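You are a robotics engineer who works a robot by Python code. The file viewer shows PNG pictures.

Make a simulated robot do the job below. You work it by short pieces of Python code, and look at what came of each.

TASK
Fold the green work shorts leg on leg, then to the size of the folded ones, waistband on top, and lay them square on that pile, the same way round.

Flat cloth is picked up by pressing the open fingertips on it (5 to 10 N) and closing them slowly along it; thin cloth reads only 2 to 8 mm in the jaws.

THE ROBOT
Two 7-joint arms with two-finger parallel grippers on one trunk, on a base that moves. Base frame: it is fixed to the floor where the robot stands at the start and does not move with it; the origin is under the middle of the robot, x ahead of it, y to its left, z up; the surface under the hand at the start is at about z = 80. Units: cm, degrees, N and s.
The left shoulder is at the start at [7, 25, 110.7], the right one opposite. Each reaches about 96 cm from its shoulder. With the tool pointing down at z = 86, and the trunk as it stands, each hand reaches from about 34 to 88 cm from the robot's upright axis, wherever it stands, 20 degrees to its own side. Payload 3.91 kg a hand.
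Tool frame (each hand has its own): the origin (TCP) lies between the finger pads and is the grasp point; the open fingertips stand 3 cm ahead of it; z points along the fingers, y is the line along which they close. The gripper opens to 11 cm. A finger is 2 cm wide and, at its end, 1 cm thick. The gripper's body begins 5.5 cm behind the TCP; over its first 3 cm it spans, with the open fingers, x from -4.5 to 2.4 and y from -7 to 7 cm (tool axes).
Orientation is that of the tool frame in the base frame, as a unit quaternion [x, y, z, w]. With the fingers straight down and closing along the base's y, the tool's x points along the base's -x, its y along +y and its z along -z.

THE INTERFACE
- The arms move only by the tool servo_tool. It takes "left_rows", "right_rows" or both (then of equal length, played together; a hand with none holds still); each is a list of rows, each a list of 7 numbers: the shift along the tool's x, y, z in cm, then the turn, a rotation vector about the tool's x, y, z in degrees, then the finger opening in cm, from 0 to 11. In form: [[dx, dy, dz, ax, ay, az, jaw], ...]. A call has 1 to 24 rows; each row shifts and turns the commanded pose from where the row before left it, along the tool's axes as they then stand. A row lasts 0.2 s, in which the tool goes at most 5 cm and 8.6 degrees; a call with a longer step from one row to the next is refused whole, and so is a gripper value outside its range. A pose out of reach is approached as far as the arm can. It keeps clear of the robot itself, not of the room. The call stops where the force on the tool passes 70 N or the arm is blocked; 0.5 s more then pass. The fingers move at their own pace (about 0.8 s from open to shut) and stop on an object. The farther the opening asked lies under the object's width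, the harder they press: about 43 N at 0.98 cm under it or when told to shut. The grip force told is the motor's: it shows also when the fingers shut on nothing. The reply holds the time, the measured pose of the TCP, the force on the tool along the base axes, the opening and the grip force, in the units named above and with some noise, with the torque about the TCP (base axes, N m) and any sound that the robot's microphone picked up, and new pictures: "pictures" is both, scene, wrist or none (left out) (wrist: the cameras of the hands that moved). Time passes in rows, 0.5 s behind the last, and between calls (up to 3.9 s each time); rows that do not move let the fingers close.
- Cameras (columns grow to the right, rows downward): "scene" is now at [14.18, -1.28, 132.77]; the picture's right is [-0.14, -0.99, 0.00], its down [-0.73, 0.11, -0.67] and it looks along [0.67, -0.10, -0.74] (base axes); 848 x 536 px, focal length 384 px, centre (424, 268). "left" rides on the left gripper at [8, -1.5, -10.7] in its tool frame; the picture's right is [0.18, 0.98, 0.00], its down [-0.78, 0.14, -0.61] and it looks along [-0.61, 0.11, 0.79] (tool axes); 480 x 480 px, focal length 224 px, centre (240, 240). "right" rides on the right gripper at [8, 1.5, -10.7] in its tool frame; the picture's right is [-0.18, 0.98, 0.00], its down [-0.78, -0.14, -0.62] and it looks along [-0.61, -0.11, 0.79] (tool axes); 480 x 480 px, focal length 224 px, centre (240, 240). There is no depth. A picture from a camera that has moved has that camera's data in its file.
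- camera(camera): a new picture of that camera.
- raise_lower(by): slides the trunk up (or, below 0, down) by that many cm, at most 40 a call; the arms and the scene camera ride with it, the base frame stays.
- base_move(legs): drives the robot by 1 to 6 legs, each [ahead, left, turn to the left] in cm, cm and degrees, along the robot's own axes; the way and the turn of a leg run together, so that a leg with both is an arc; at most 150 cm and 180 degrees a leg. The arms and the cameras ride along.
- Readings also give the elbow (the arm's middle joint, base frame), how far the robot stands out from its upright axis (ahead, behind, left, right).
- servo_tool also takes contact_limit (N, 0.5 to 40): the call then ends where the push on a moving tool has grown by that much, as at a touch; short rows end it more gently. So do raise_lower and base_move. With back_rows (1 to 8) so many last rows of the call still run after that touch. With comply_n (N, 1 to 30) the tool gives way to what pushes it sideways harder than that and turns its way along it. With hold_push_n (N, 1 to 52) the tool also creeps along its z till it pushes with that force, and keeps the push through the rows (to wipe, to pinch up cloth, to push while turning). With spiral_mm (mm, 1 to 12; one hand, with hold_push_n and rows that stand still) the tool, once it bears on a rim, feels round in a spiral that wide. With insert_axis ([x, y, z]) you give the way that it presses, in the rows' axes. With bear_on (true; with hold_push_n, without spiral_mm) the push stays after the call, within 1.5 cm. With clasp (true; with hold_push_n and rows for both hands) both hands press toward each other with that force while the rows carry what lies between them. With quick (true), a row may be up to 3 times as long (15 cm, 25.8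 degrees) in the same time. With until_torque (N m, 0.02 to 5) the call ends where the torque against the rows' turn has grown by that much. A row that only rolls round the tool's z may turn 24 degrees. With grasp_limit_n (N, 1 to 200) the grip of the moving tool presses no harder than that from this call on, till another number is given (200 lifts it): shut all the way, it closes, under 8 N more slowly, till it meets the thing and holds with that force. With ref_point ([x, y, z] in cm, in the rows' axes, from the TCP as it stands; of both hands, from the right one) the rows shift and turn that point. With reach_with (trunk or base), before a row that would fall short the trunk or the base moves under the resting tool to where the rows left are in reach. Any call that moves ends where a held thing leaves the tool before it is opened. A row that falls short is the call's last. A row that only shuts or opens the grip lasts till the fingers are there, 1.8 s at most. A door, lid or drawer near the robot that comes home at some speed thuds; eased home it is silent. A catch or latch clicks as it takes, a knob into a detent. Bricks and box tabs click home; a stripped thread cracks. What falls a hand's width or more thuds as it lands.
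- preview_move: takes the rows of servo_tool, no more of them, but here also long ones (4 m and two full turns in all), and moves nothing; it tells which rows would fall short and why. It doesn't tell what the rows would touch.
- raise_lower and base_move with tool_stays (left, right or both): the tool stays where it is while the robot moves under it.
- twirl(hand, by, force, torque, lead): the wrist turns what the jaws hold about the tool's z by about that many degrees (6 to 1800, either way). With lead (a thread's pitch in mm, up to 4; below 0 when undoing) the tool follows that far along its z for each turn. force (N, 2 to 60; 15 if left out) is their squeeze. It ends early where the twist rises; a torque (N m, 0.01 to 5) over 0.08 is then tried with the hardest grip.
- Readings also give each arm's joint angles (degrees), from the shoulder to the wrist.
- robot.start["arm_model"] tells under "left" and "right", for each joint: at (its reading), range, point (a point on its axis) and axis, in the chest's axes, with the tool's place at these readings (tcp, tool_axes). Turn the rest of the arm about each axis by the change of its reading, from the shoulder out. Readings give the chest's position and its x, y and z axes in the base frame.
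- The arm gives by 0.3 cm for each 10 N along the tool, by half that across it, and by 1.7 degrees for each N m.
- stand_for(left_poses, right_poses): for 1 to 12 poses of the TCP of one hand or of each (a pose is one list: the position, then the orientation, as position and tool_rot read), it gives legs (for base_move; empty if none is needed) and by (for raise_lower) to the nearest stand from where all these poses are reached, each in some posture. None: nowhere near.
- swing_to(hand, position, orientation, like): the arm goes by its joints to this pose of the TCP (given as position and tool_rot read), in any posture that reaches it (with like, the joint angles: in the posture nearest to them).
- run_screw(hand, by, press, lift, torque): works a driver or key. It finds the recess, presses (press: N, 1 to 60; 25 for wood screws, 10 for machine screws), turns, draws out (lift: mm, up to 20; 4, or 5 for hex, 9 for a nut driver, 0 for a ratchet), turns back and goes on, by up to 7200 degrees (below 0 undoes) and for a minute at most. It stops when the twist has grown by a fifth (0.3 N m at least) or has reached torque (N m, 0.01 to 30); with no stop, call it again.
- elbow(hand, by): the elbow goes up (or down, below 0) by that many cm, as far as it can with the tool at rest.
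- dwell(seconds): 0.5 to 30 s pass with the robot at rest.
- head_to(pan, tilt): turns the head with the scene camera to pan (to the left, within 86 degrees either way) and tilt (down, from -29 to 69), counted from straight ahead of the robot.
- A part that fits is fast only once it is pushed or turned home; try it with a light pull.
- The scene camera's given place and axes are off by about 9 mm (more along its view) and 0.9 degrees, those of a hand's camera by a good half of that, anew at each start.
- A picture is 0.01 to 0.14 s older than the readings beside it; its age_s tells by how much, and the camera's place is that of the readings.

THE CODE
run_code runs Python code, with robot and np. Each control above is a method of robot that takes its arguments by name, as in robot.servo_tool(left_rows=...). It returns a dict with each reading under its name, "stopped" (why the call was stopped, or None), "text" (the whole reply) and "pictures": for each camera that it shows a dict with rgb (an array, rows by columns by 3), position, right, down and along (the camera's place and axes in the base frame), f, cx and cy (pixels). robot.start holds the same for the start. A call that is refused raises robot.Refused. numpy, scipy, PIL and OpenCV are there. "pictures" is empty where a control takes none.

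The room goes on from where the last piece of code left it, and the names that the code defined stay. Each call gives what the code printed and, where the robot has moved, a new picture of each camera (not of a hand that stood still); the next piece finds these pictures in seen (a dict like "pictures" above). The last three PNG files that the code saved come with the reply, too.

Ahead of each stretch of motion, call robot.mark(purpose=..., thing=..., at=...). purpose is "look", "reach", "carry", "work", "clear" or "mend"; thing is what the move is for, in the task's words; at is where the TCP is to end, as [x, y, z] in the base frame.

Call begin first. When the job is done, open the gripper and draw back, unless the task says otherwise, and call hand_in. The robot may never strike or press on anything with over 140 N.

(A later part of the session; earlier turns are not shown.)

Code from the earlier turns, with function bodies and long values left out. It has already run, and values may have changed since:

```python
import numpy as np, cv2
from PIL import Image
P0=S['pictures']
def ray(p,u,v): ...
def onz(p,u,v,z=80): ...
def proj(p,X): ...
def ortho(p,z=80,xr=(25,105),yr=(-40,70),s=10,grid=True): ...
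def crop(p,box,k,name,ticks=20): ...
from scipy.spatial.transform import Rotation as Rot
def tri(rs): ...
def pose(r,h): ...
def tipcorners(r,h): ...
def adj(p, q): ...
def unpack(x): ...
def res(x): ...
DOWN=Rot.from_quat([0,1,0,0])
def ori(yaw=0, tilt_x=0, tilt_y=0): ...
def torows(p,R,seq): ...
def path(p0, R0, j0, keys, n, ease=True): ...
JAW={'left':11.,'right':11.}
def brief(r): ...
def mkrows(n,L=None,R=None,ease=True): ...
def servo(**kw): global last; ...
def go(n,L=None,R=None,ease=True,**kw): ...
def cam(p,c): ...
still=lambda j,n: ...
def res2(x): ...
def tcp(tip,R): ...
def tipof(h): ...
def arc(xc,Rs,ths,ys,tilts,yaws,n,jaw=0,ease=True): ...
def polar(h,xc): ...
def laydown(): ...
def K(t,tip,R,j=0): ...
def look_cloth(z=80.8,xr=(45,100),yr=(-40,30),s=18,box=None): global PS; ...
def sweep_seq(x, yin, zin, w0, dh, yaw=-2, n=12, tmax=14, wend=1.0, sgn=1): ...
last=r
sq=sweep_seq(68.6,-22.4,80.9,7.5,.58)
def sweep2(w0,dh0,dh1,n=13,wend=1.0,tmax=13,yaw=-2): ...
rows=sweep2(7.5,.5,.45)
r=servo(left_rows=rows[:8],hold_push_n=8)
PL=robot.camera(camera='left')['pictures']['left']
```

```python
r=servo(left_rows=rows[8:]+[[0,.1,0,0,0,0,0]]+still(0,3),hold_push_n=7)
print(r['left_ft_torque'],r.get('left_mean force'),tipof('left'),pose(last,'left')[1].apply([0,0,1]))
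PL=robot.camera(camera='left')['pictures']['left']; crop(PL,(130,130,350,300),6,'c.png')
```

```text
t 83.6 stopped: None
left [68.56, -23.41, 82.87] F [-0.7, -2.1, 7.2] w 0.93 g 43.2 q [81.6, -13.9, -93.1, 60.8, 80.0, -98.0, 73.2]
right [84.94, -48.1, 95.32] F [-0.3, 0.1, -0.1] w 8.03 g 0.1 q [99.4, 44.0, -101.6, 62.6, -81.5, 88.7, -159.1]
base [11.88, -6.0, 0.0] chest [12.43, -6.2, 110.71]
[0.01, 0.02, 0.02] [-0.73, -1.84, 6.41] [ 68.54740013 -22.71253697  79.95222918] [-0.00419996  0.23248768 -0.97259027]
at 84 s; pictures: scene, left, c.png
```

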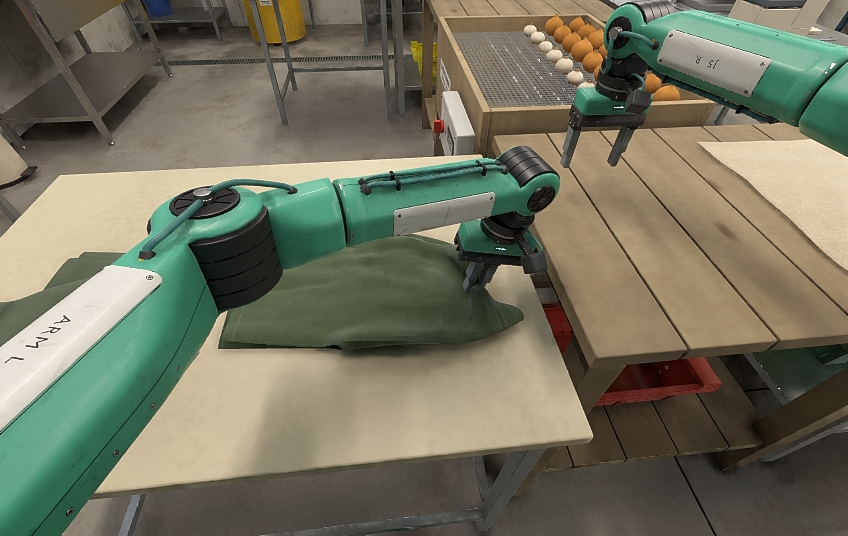

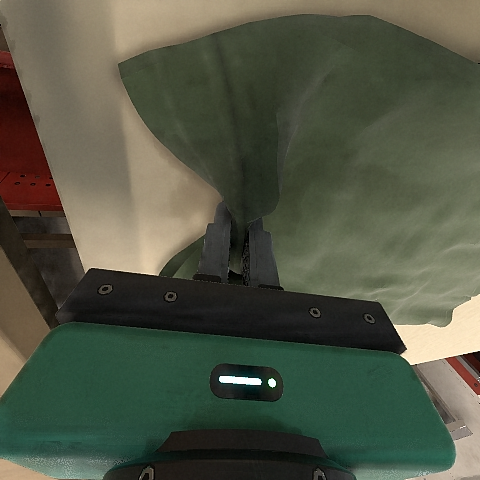

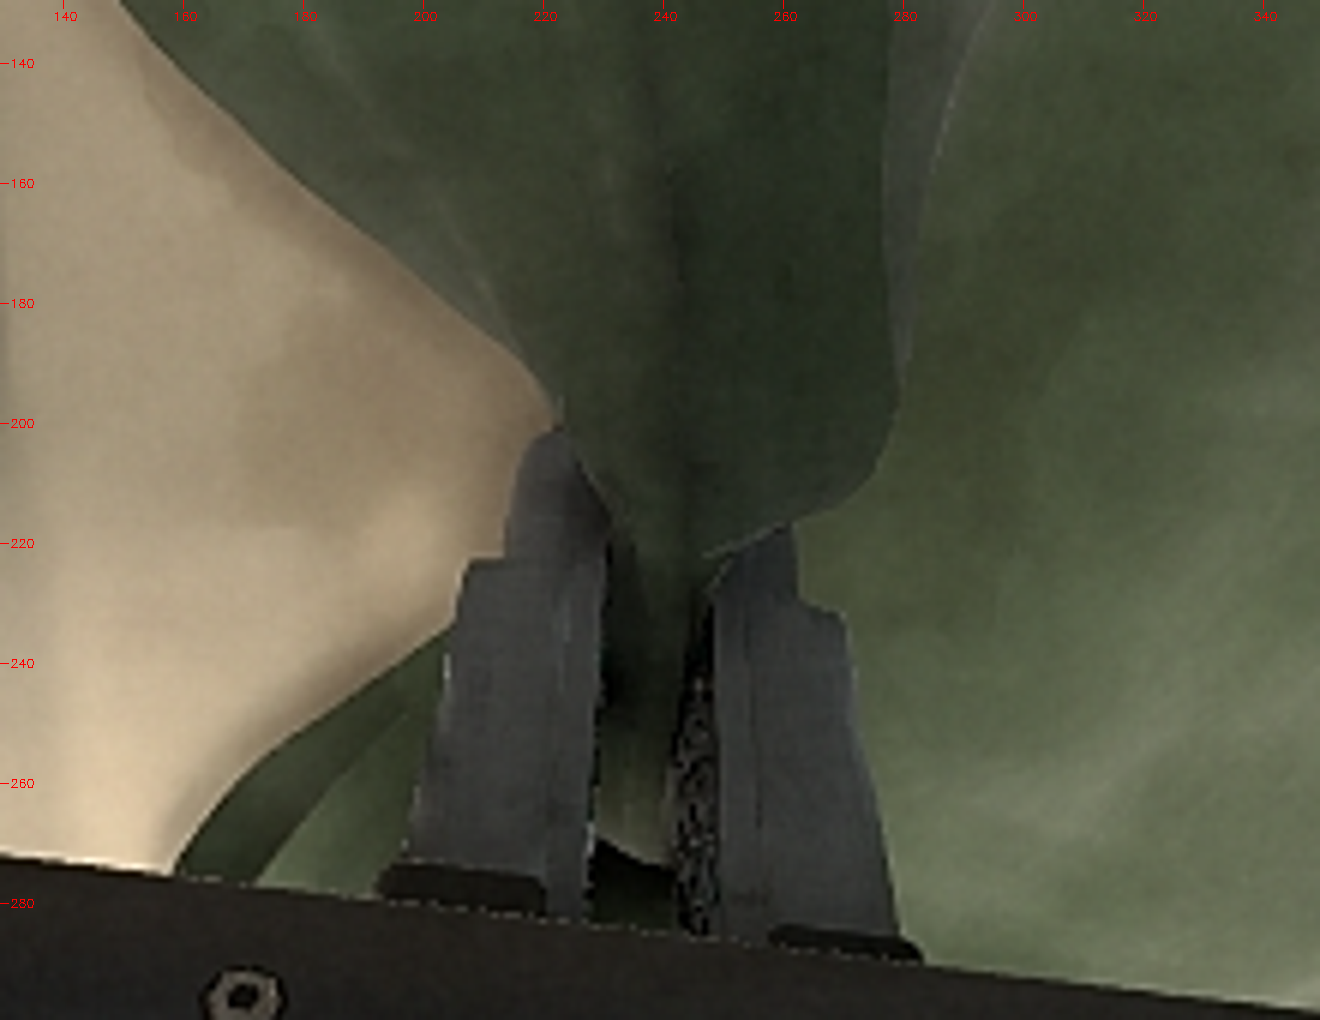

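```python
robot.mark(purpose='work',thing='green work shorts: fold the waistband over the legs',at=[68.6,-1,102])
def arcy(x,yc,R,th,tilt,t,z0=80.2,yaw=-2): 
    return K(t,(x,yc+R*np.cos(np.radians(th)),z0+R*np.sin(np.radians(th))),ori(yaw,tilt_y=tilt),0)
L=[arcy(68.6,-2.5,20.0,170,12,.15),arcy(68.6,-2.5,19.8,145,8,.4),arcy(68.6,-2.5,19.5,115,0,.7),arcy(68.6,-2.5,19.2,86,-8,1)]
r=go(16,L=L); print(tipof('left'))
look_cloth(box=(180,130,560,370))
```

```text
t 87.7 stopped: None
left [68.59, -0.66, 102.09] F [0.4, 0.1, -1.4] w 0.9 g 42.8 q [91.7, 27.3, -76.2, 99.2, 96.0, -96.5, 70.8]
right [84.98, -48.08, 95.29] F [-0.1, 0.0, 0.1] w 8.03 g 0.0 q [99.5, 44.1, -101.4, 62.6, -81.5, 88.9, -159.2]
base [11.88, -6.0, 0.0] chest [12.48, -6.08, 110.49]
[68.58864529 -1.06690422 99.11772358]
at 88 s; pictures: scene, left, o1.png, a.png
```

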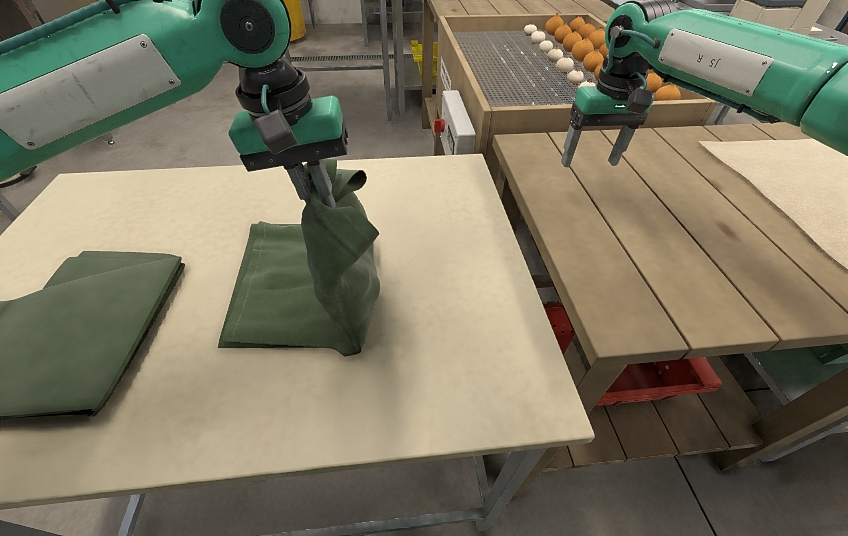

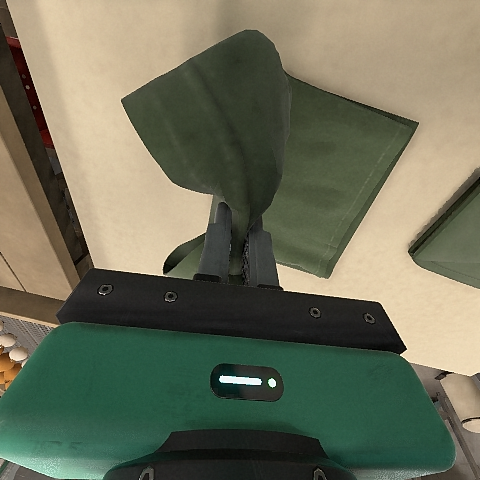

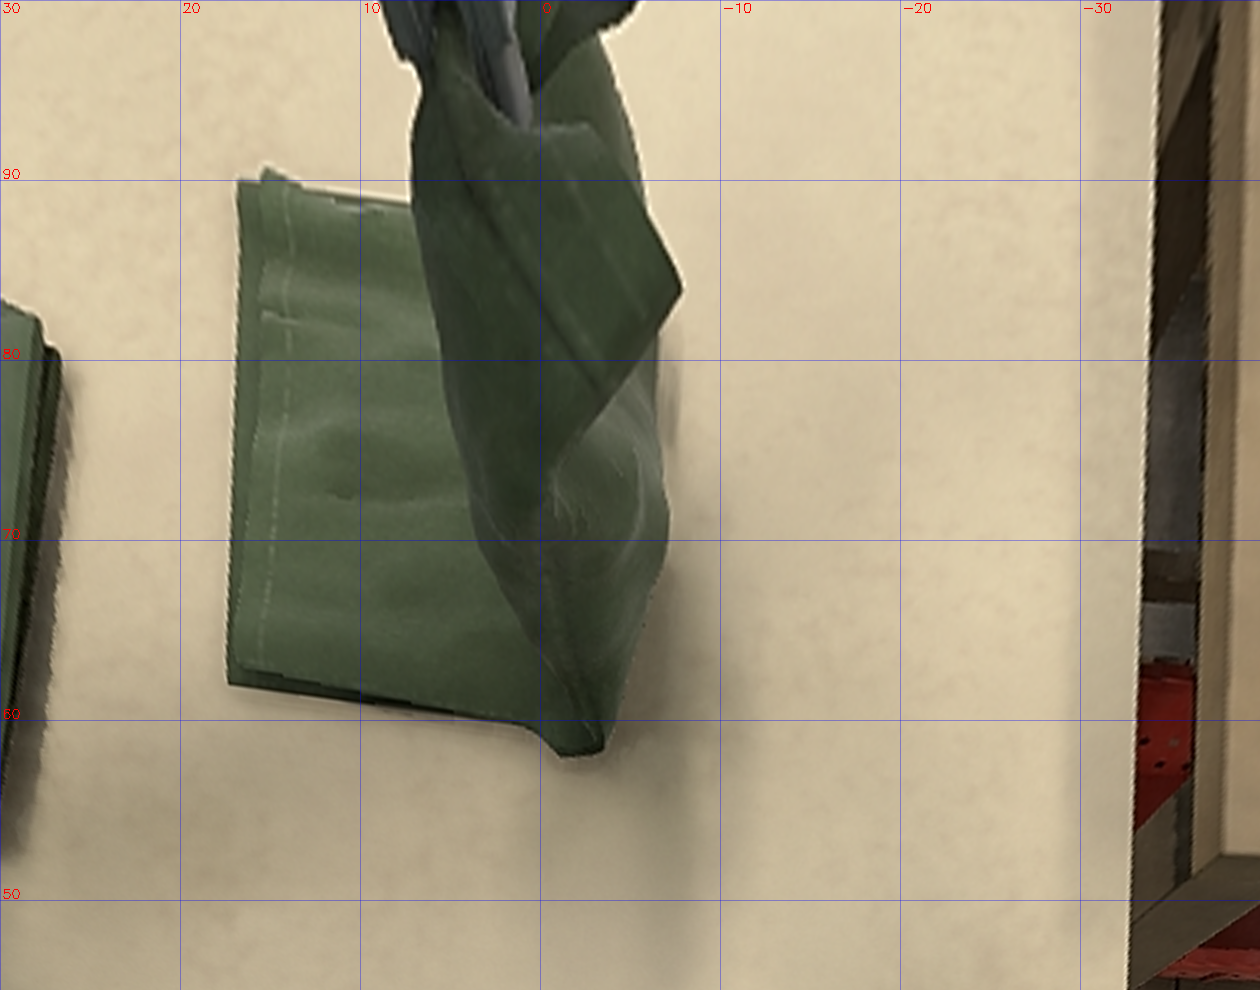

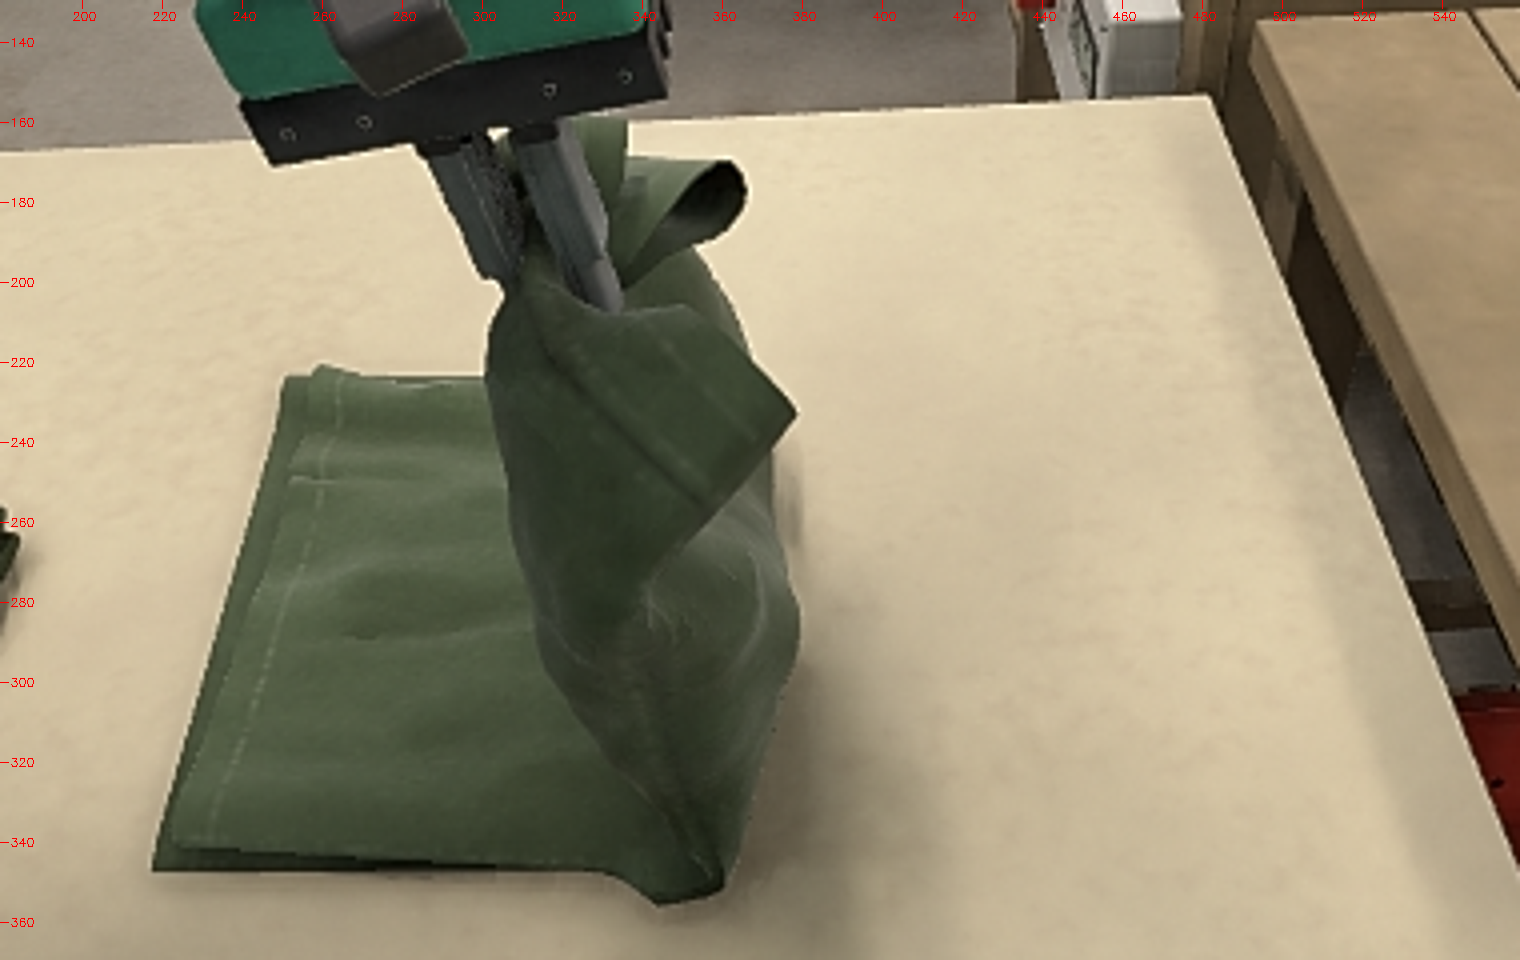

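```python
PS2=PS
crop(PS2,(0,230,220,430),6,'a.png')
ims=[ortho(cam(P0['left'],'left'),z=82.5,xr=(48,90),yr=(22,62),s=15),ortho(cam(P0['scene'],'scene'),z=82.5,xr=(48,90),yr=(22,62),s=15),ortho(cam(PS2,'scene'),z=82.5,xr=(48,90),yr=(22,62),s=15)]
Image.fromarray(np.hstack(ims)).save('b.png')
c0=cam(P0['left'],'left'); s0=cam(P0['scene'],'scene')
print('waist near',onz(c0,436.5,188,82.5).round(1),'waist far',onz(c0,368.5,266.5,82.5).round(1),'fold near',onz(c0,288.5,148,82.5).round(1),'fold far',onz(c0,239,271.5,82.5).round(1))
```

```text
waist near [55.3 55.6 82.5] waist far [73.9 54.  82.5] fold near [53.6 29.8 82.5] fold far [80.3 27.1 82.5]
at 88 s; pictures: a.png, b.png
```

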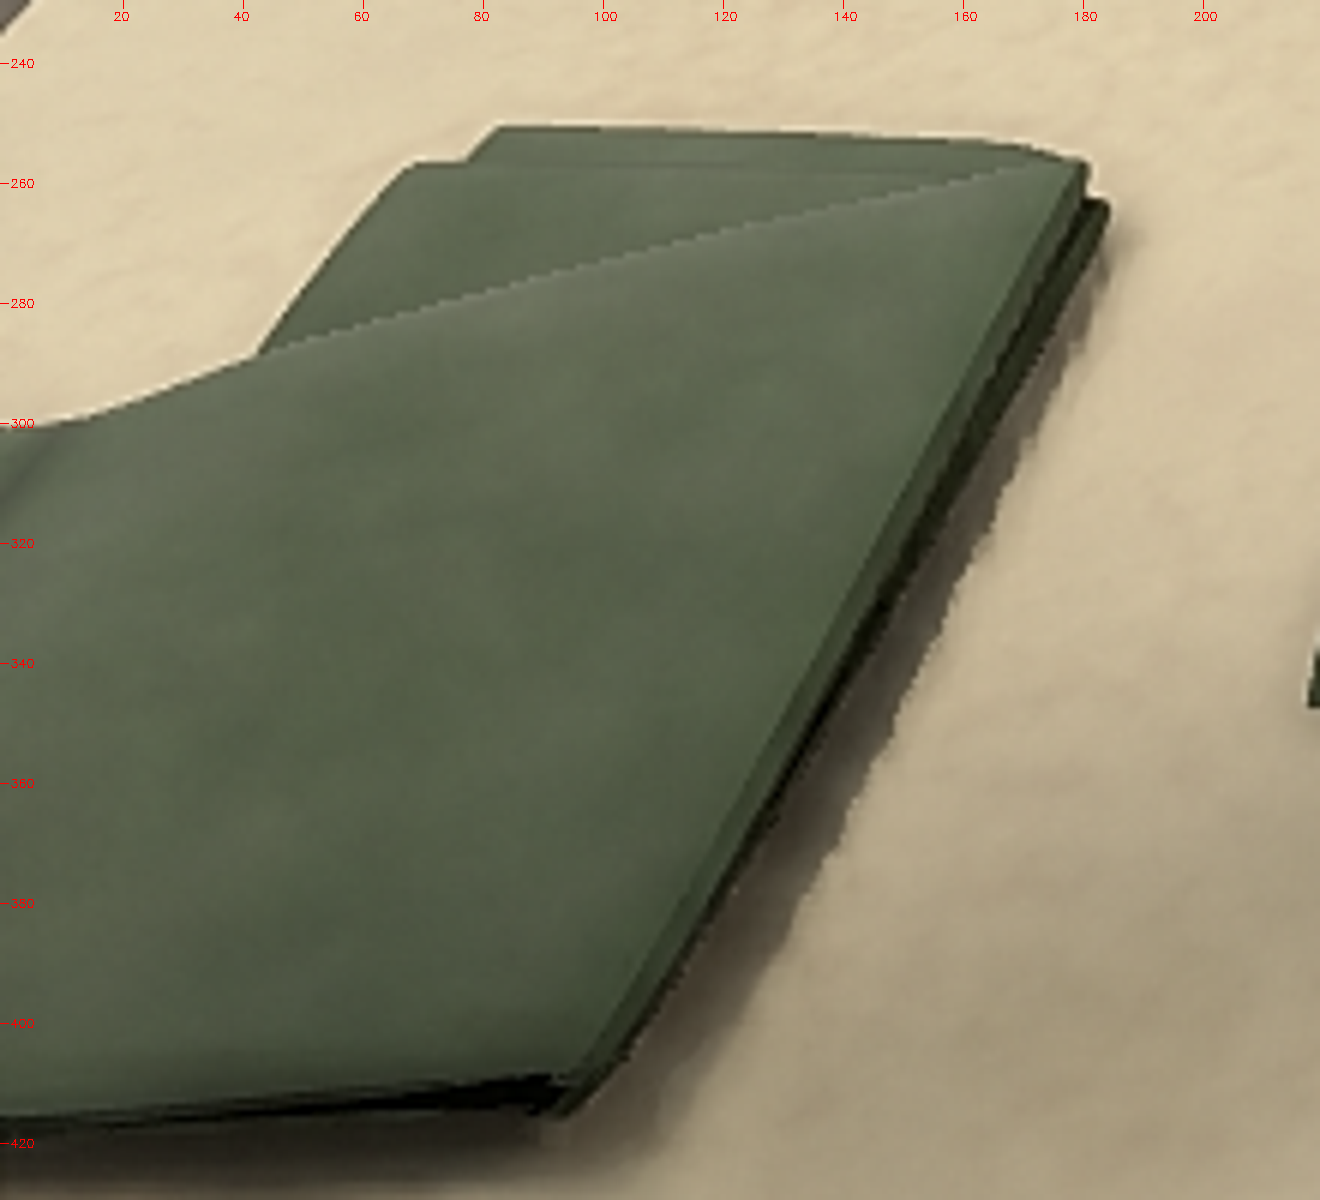

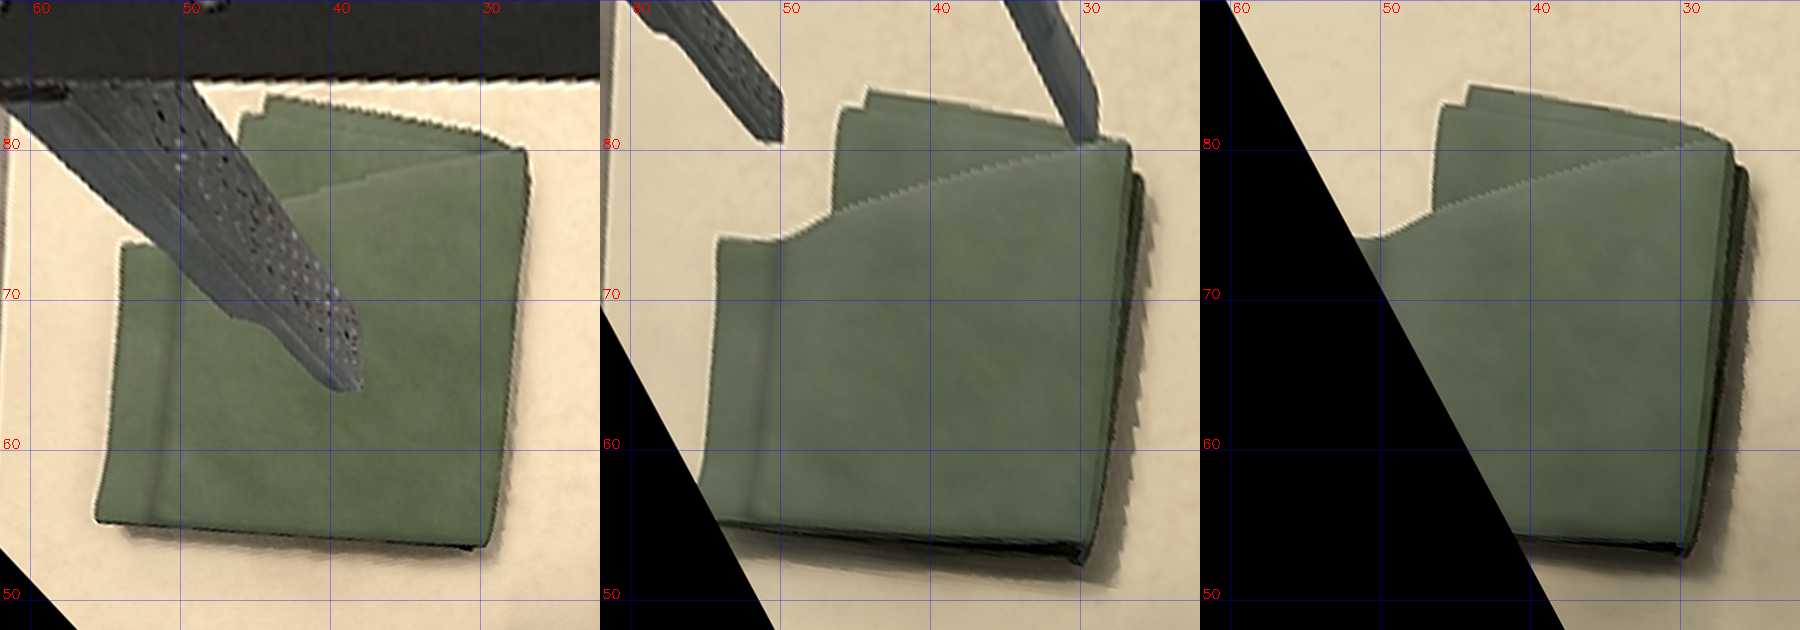

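```python
robot.mark(purpose='work',thing='green work shorts: fold the waistband over the legs',at=[68.8,15.3,86.5])
L=[K(.35,(68.7,4.5,96.5),ori(-2,tilt_y=-28)),K(.7,(68.8,9.7,90.5),ori(-2,tilt_y=-48)),K(1,(68.9,12.8,85.2),ori(-2,tilt_y=-58))]
kw=mkrows(14,L); pv=robot.preview_move(**kw); print(pv['text'])
if 'short' not in pv['text']:
    r=servo(**kw); print(tipof('left'),r['left_elbow'])
    look_cloth(z=82,box=(140,150,440,370),xr=(48,98),yr=(-15,35),s=20)
```

```text
every row is in reach
t 91.7 stopped: None
left [68.92, 15.26, 86.65] F [-0.7, 1.1, -1.4] w 0.85 g 40.0 q [49.9, 56.9, -56.6, 99.5, 121.3, -60.8, 20.1]
right [84.97, -48.0, 95.34] F [-0.2, -0.2, 0.1] w 8.03 g 0.0 q [99.4, 44.1, -101.5, 62.4, -81.5, 88.8, -159.3]
base [11.88, -6.0, 0.0] chest [12.44, -5.97, 110.6]
[68.92562995 12.70725075 85.07410674] [37.5, 51.61, 96.61]
at 92 s; pictures: scene, left, o1.png, a.png
```

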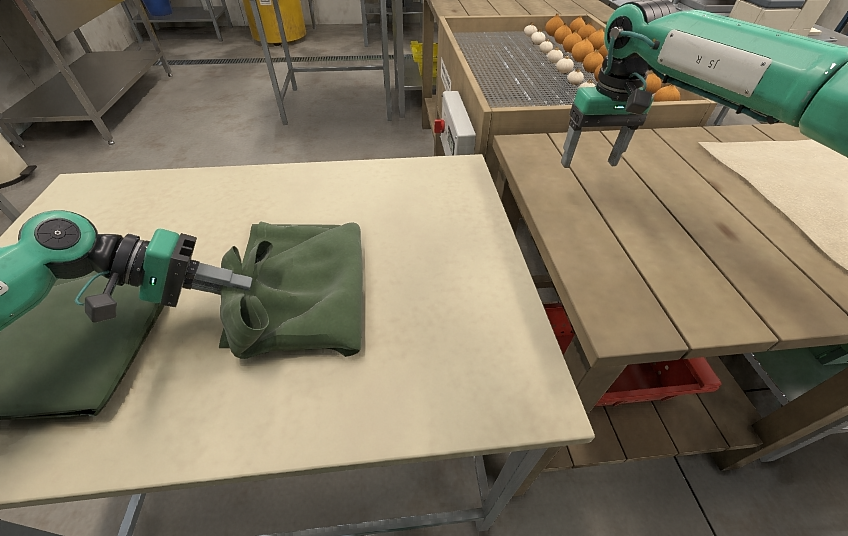

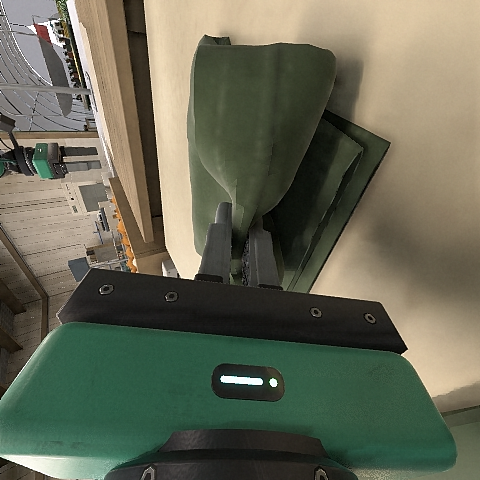

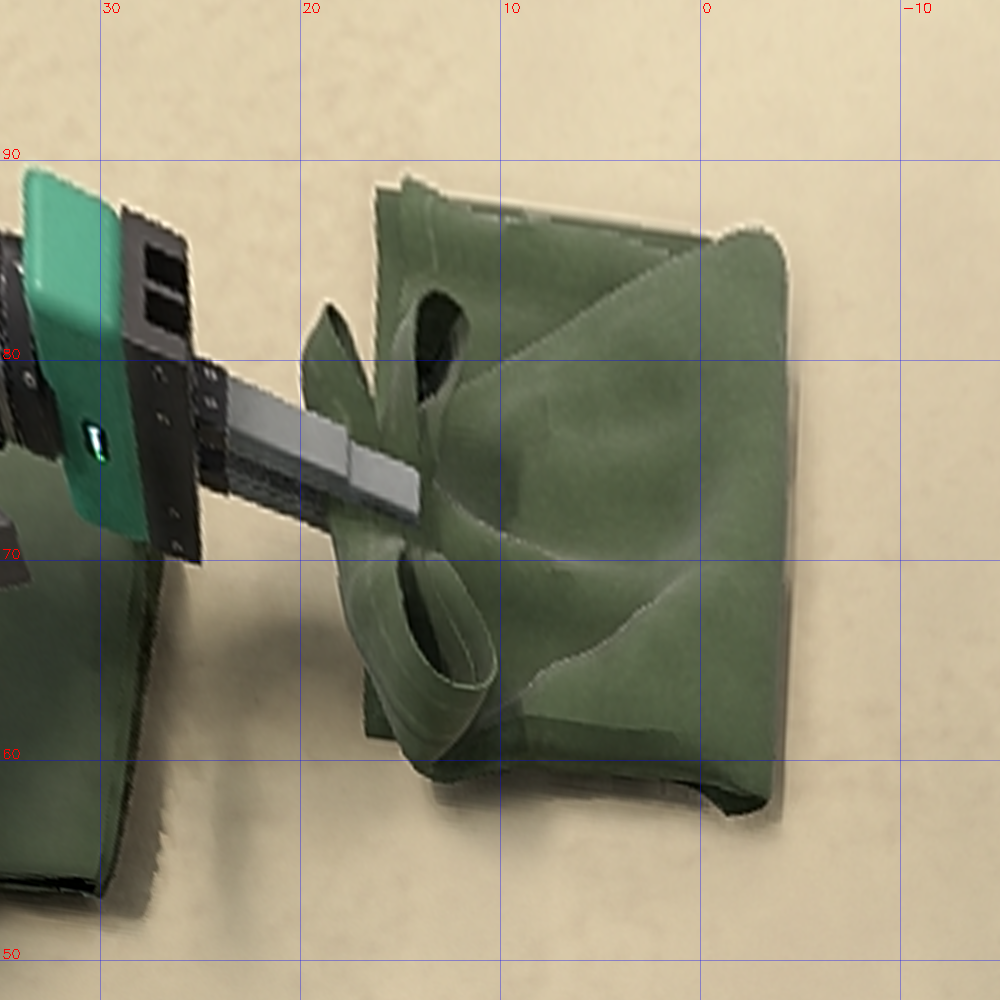

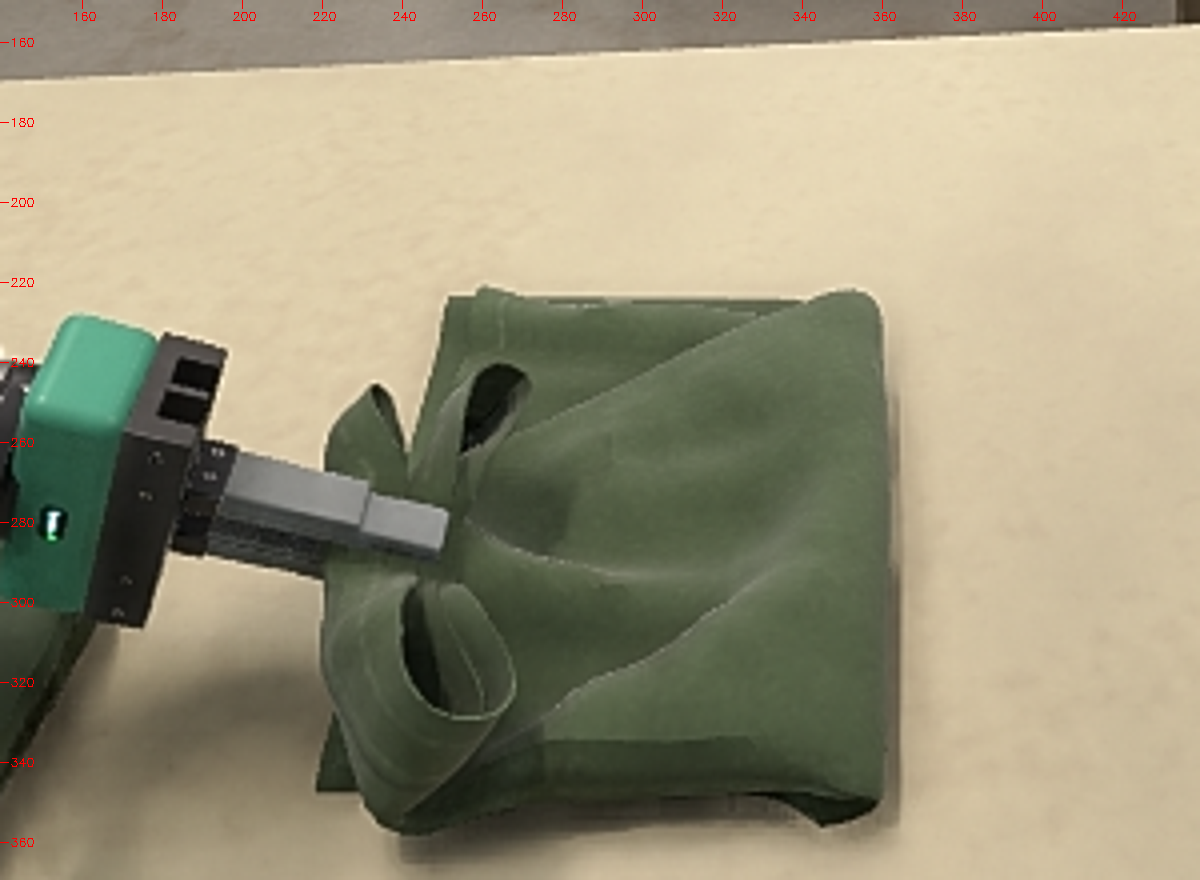

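```python
r=go(5,L=[K(1,(69.1,15.1,84.7),ori(-2,tilt_y=-58))]); print(tipof('left'),r['left_elbow'])
look_cloth(z=82,box=(140,190,400,370),xr=(48,98),yr=(-15,35),s=20)
```

```text
t 93.2 stopped: None
left [69.17, 17.56, 86.38] F [-0.5, 0.5, -1.6] w 0.85 g 40.0 q [49.0, 58.3, -55.4, 97.7, 123.0, -62.9, 17.3]
right [84.97, -48.01, 95.34] F [-0.3, -0.3, 0.0] w 8.03 g 0.1 q [99.4, 44.1, -101.5, 62.4, -81.5, 88.8, -159.3]
base [11.88, -6.0, 0.0] chest [12.44, -5.97, 110.6]
[69.17053978 15.0115943  84.79708241] [36.61, 52.19, 96.8]
at 93 s; pictures: scene, left, o1.png, a.png
```

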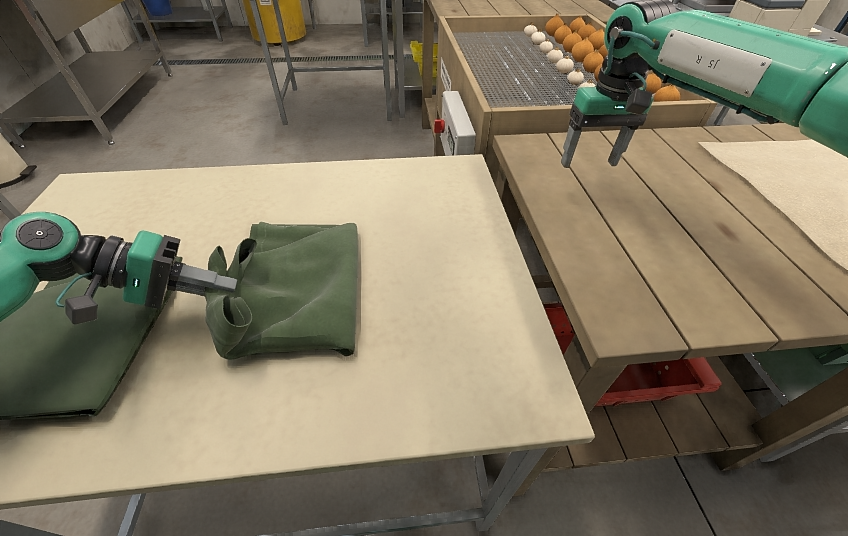

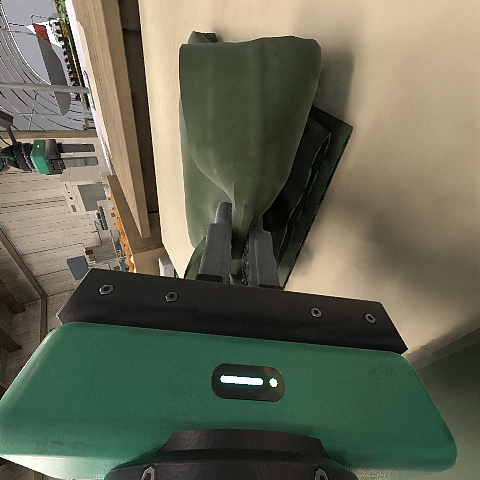

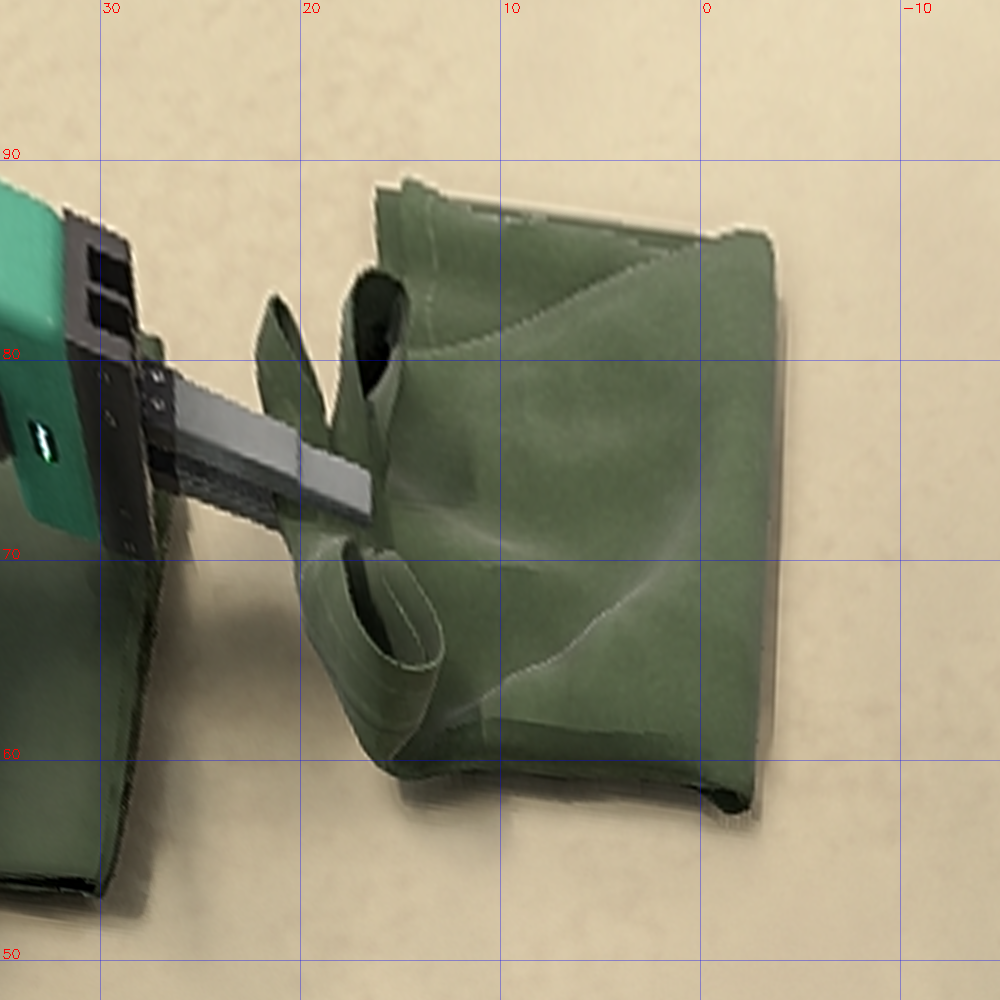

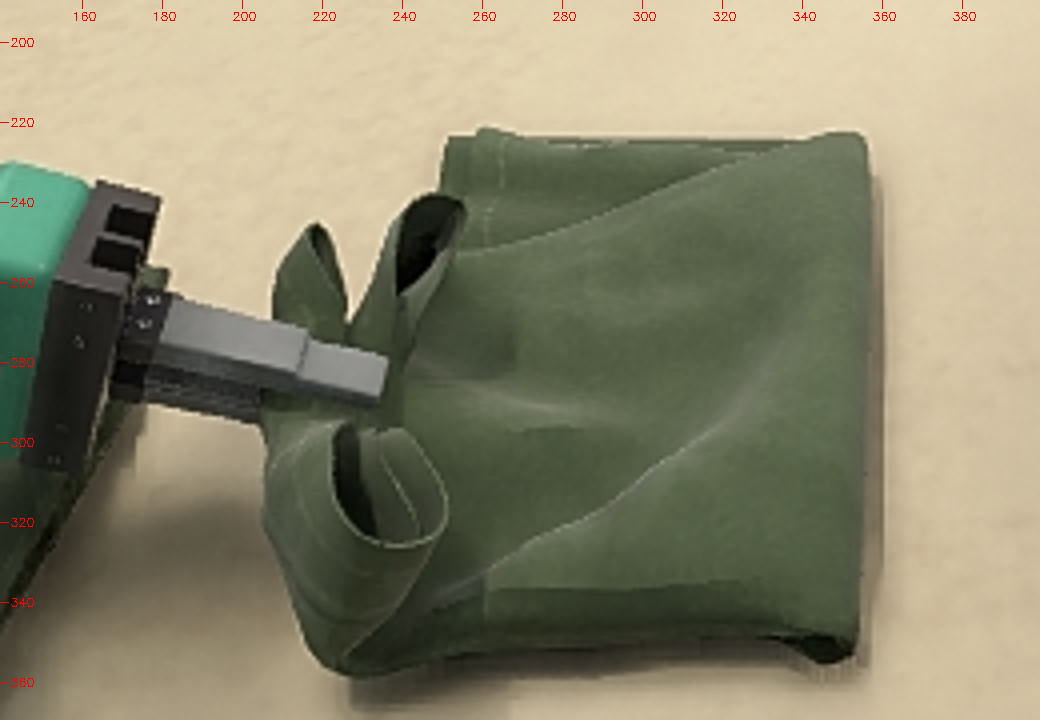

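```python
robot.mark(purpose='clear',thing='waistband of the green work shorts',at=[69.2,26.8,92])
L=[K(.22,(69.1,15.3,84.9),ori(-2,tilt_y=-56),3.5),K(.52,(69.2,20,84.2),ori(-2,tilt_y=-40),3.5),K(.78,(69.2,24.3,84.6),ori(-2,tilt_y=-25),3.5),K(1,(69.2,26,89),ori(-2,tilt_y=-15),3.5)]
r=go(16,L=L,ease=False); print(tipof('left'),r['left_elbow'])
look_cloth(z=82,box=(120,190,400,380),xr=(48,98),yr=(-15,35),s=20)
```

```text
t 96.9 stopped: None
left [69.23, 26.82, 91.94] F [0.4, 0.4, -0.5] w 3.45 g 0.1 q [71.8, 61.0, -66.3, 102.3, 94.5, -89.7, 37.8]
right [84.97, -48.01, 95.34] F [-0.2, -0.2, 0.0] w 8.03 g 0.0 q [99.4, 44.1, -101.5, 62.4, -81.5, 88.8, -159.3]
base [11.88, -6.0, 0.0] chest [12.44, -5.98, 110.63]
[69.22268066 26.04635401 89.04147998] [39.21, 53.1, 104.9]
at 97 s; pictures: scene, left, o1.png, a.png
```

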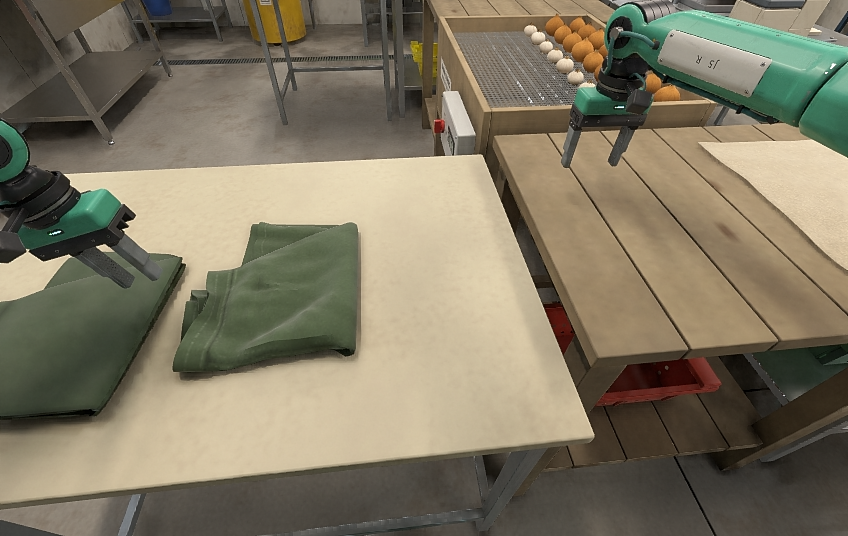

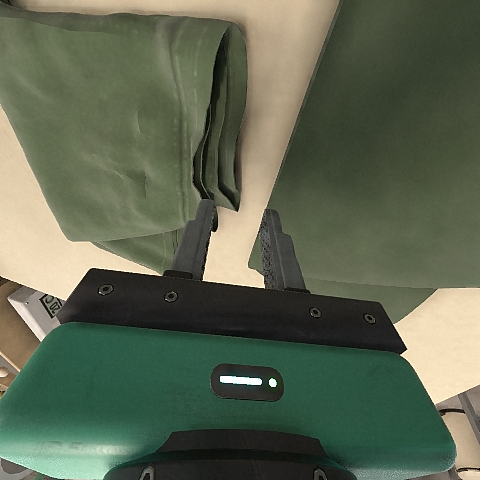

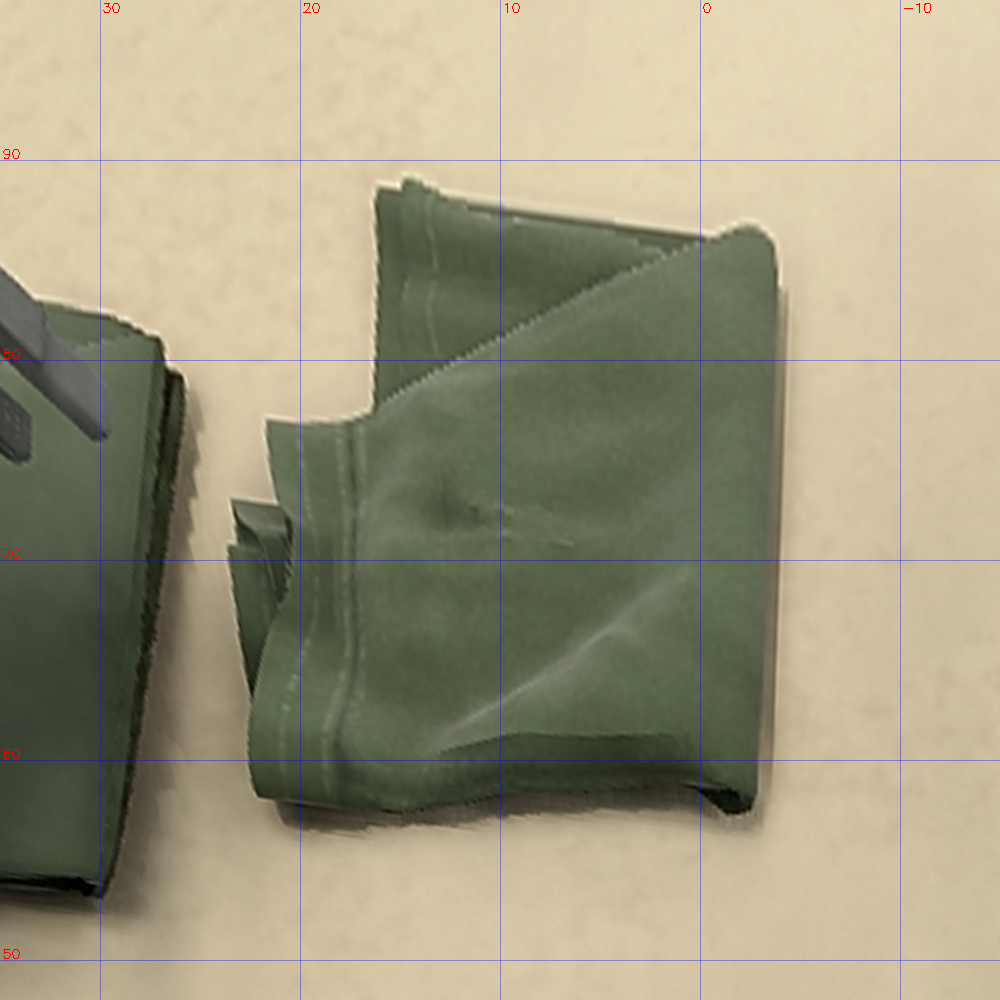

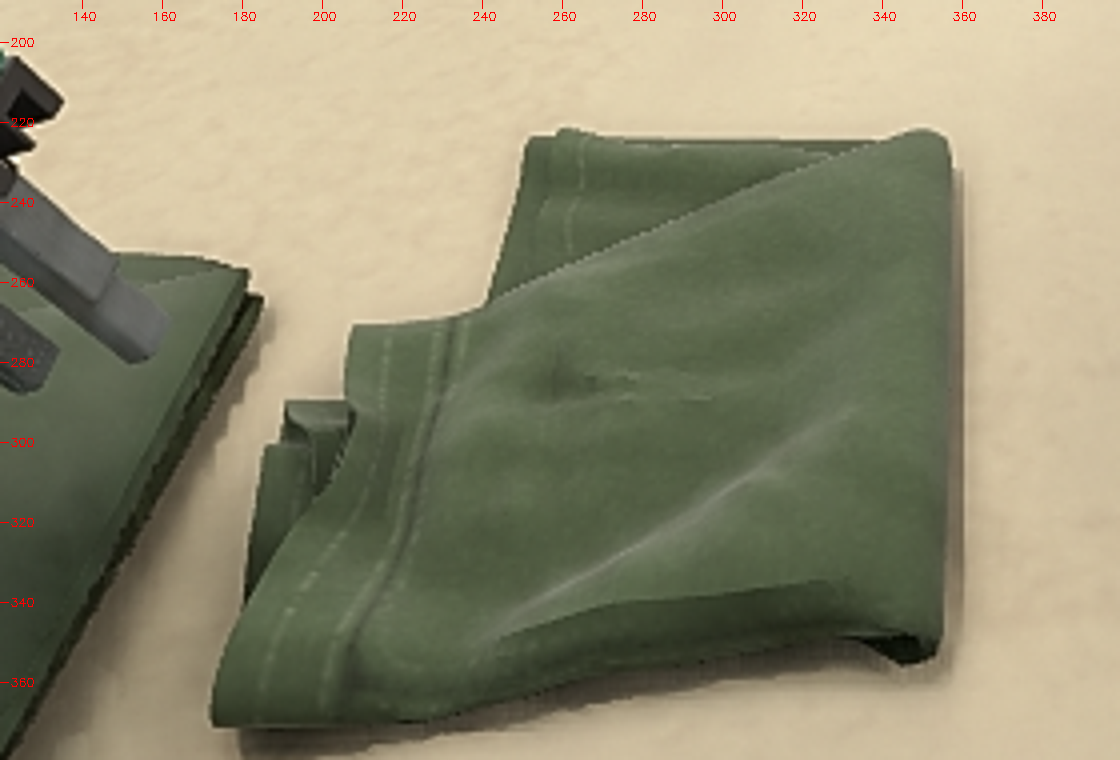

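```python
PL=robot.camera(camera='left')['pictures']['left']; crop(PL,(120,0,340,290),4,'c.png')
PF=PS
def ori2(yaw,tx,ty):
    return Rot.from_euler('z',yaw,degrees=True)*Rot.from_euler('y',-tx,degrees=True)*Rot.from_euler('x',ty,degrees=True)*DOWN
def seqs(x,y,tx,dy=0):
    out=[]
    for tip,ty in(((x,y,87),6),((x,y,80.2),6),((x,y+2.6,80.4),20),((x,y+10,95),20),((x-2,y+19,107),15),((x-4.5,y+20,100),25),((x-4.5,y+5,84),40)):
        Ro=ori2(-2,tx,ty); out.append((tcp(tip,Ro),Ro,6))
    return out
for v in (0,6,10):
  for far in('left','right'):
    near='right' if far=='left' else 'left'
    kw={far+'_rows':torows(*pose(last,far),seqs(80.5,-1.7,-v)),near+'_rows':torows(*pose(last,near),seqs(63,-1,v))}
    print(v,'far',far,robot.preview_move(**kw)['text'][:700])
```

```text
0 far left every row is in reach
0 far right every row is in reach
6 far left every row is in reach
6 far right every row is in reach
10 far left every row is in reach
10 far right right hand would fall short: row 5 (row 5: joint 2 at its end (1 is at the shoulder); short by 2.0 cm and 1.0 degrees; another posture of the arm reaches the last pose; with reach_with the robot looks for a place from which the rows are in reach)
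at 97 s; pictures: scene, c.png
```

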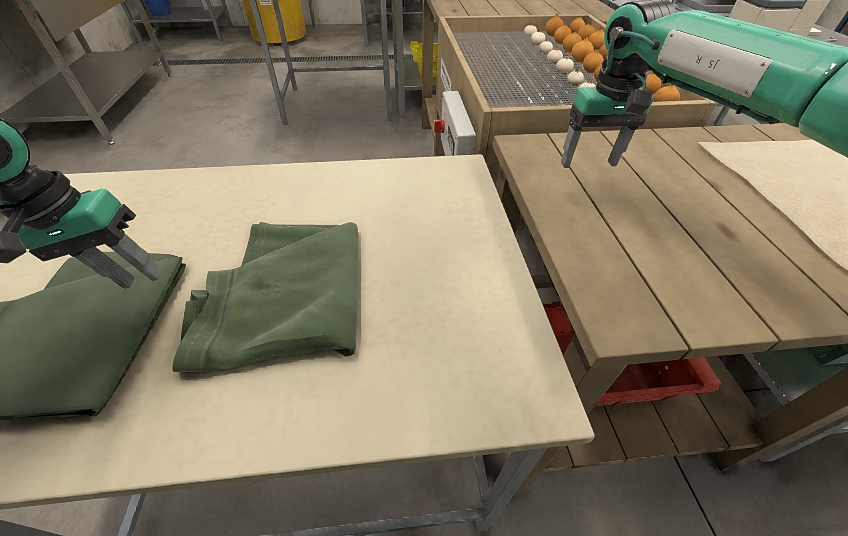

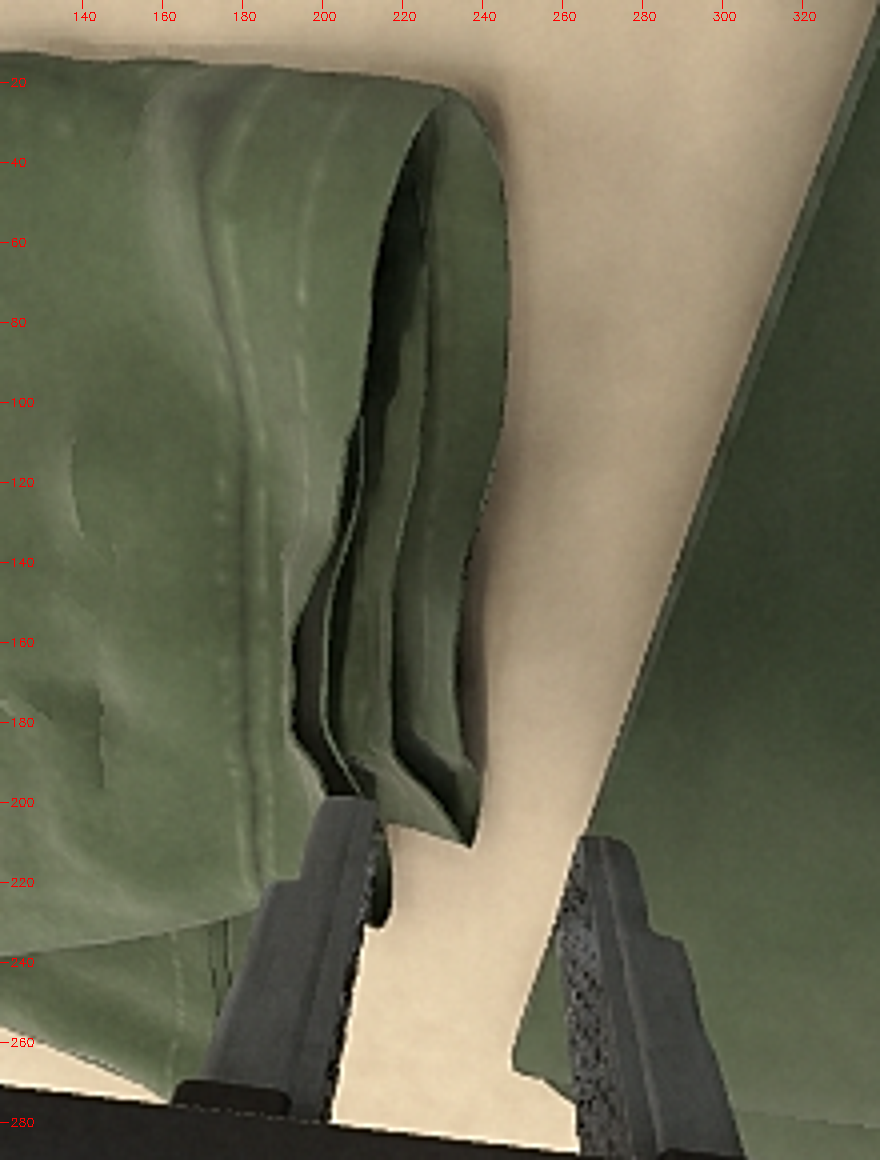

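```python
robot.mark(purpose='reach',thing='cross fold of the folded green work shorts',at=[62.5,-1.2,89])
OL=ori2(-2,5,6.3); OR_=ori2(-2,-5,6.3)
L=[K(.55,(64.5,9,89.5),ori2(-2,3,-2),5.5),K(1,(62.8,-0.9,86),OL,6.5)]
R=[K(.55,(82.5,-17,90),ori2(-2,-3,4),7),K(1,(80.3,-1.8,86),OR_,6.5)]
kw=mkrows(18,L,R); pv=robot.preview_move(**kw); print(pv['text'])
if 'short' not in pv['text']:
    r=servo(**kw); print(tipof('left'),tipof('right'))
    PL=robot.camera(camera='left')['pictures']['left'];PR=robot.camera(camera='right')['pictures']['right']
    Image.fromarray(np.hstack([ortho(cam(PL,'left'),z=81.5,xr=(52,90),yr=(-12,14),s=25),ortho(cam(PR,'right'),z=81.5,xr=(52,90),yr=(-12,14),s=25)])).save('c.png')
```

```text
every row is in reach
t 101.4 stopped: None
left [62.43, -1.21, 88.83] F [0.3, 0.1, 0.3] w 6.58 g 0.0 q [81.0, 23.8, -84.2, 110.9, 77.2, -100.8, 83.7]
right [80.5, -2.11, 88.93] F [-0.2, -0.1, 0.5] w 6.53 g 0.1 q [91.8, 6.2, -97.8, 61.7, -77.2, 81.7, -123.6]
base [11.88, -6.0, 0.0] chest [12.49, -5.92, 110.61]
[62.69305381 -0.88510699 85.85926823] [80.24308214 -1.7814492  85.95913353]
at 101 s; pictures: scene, right, left, c.png
```

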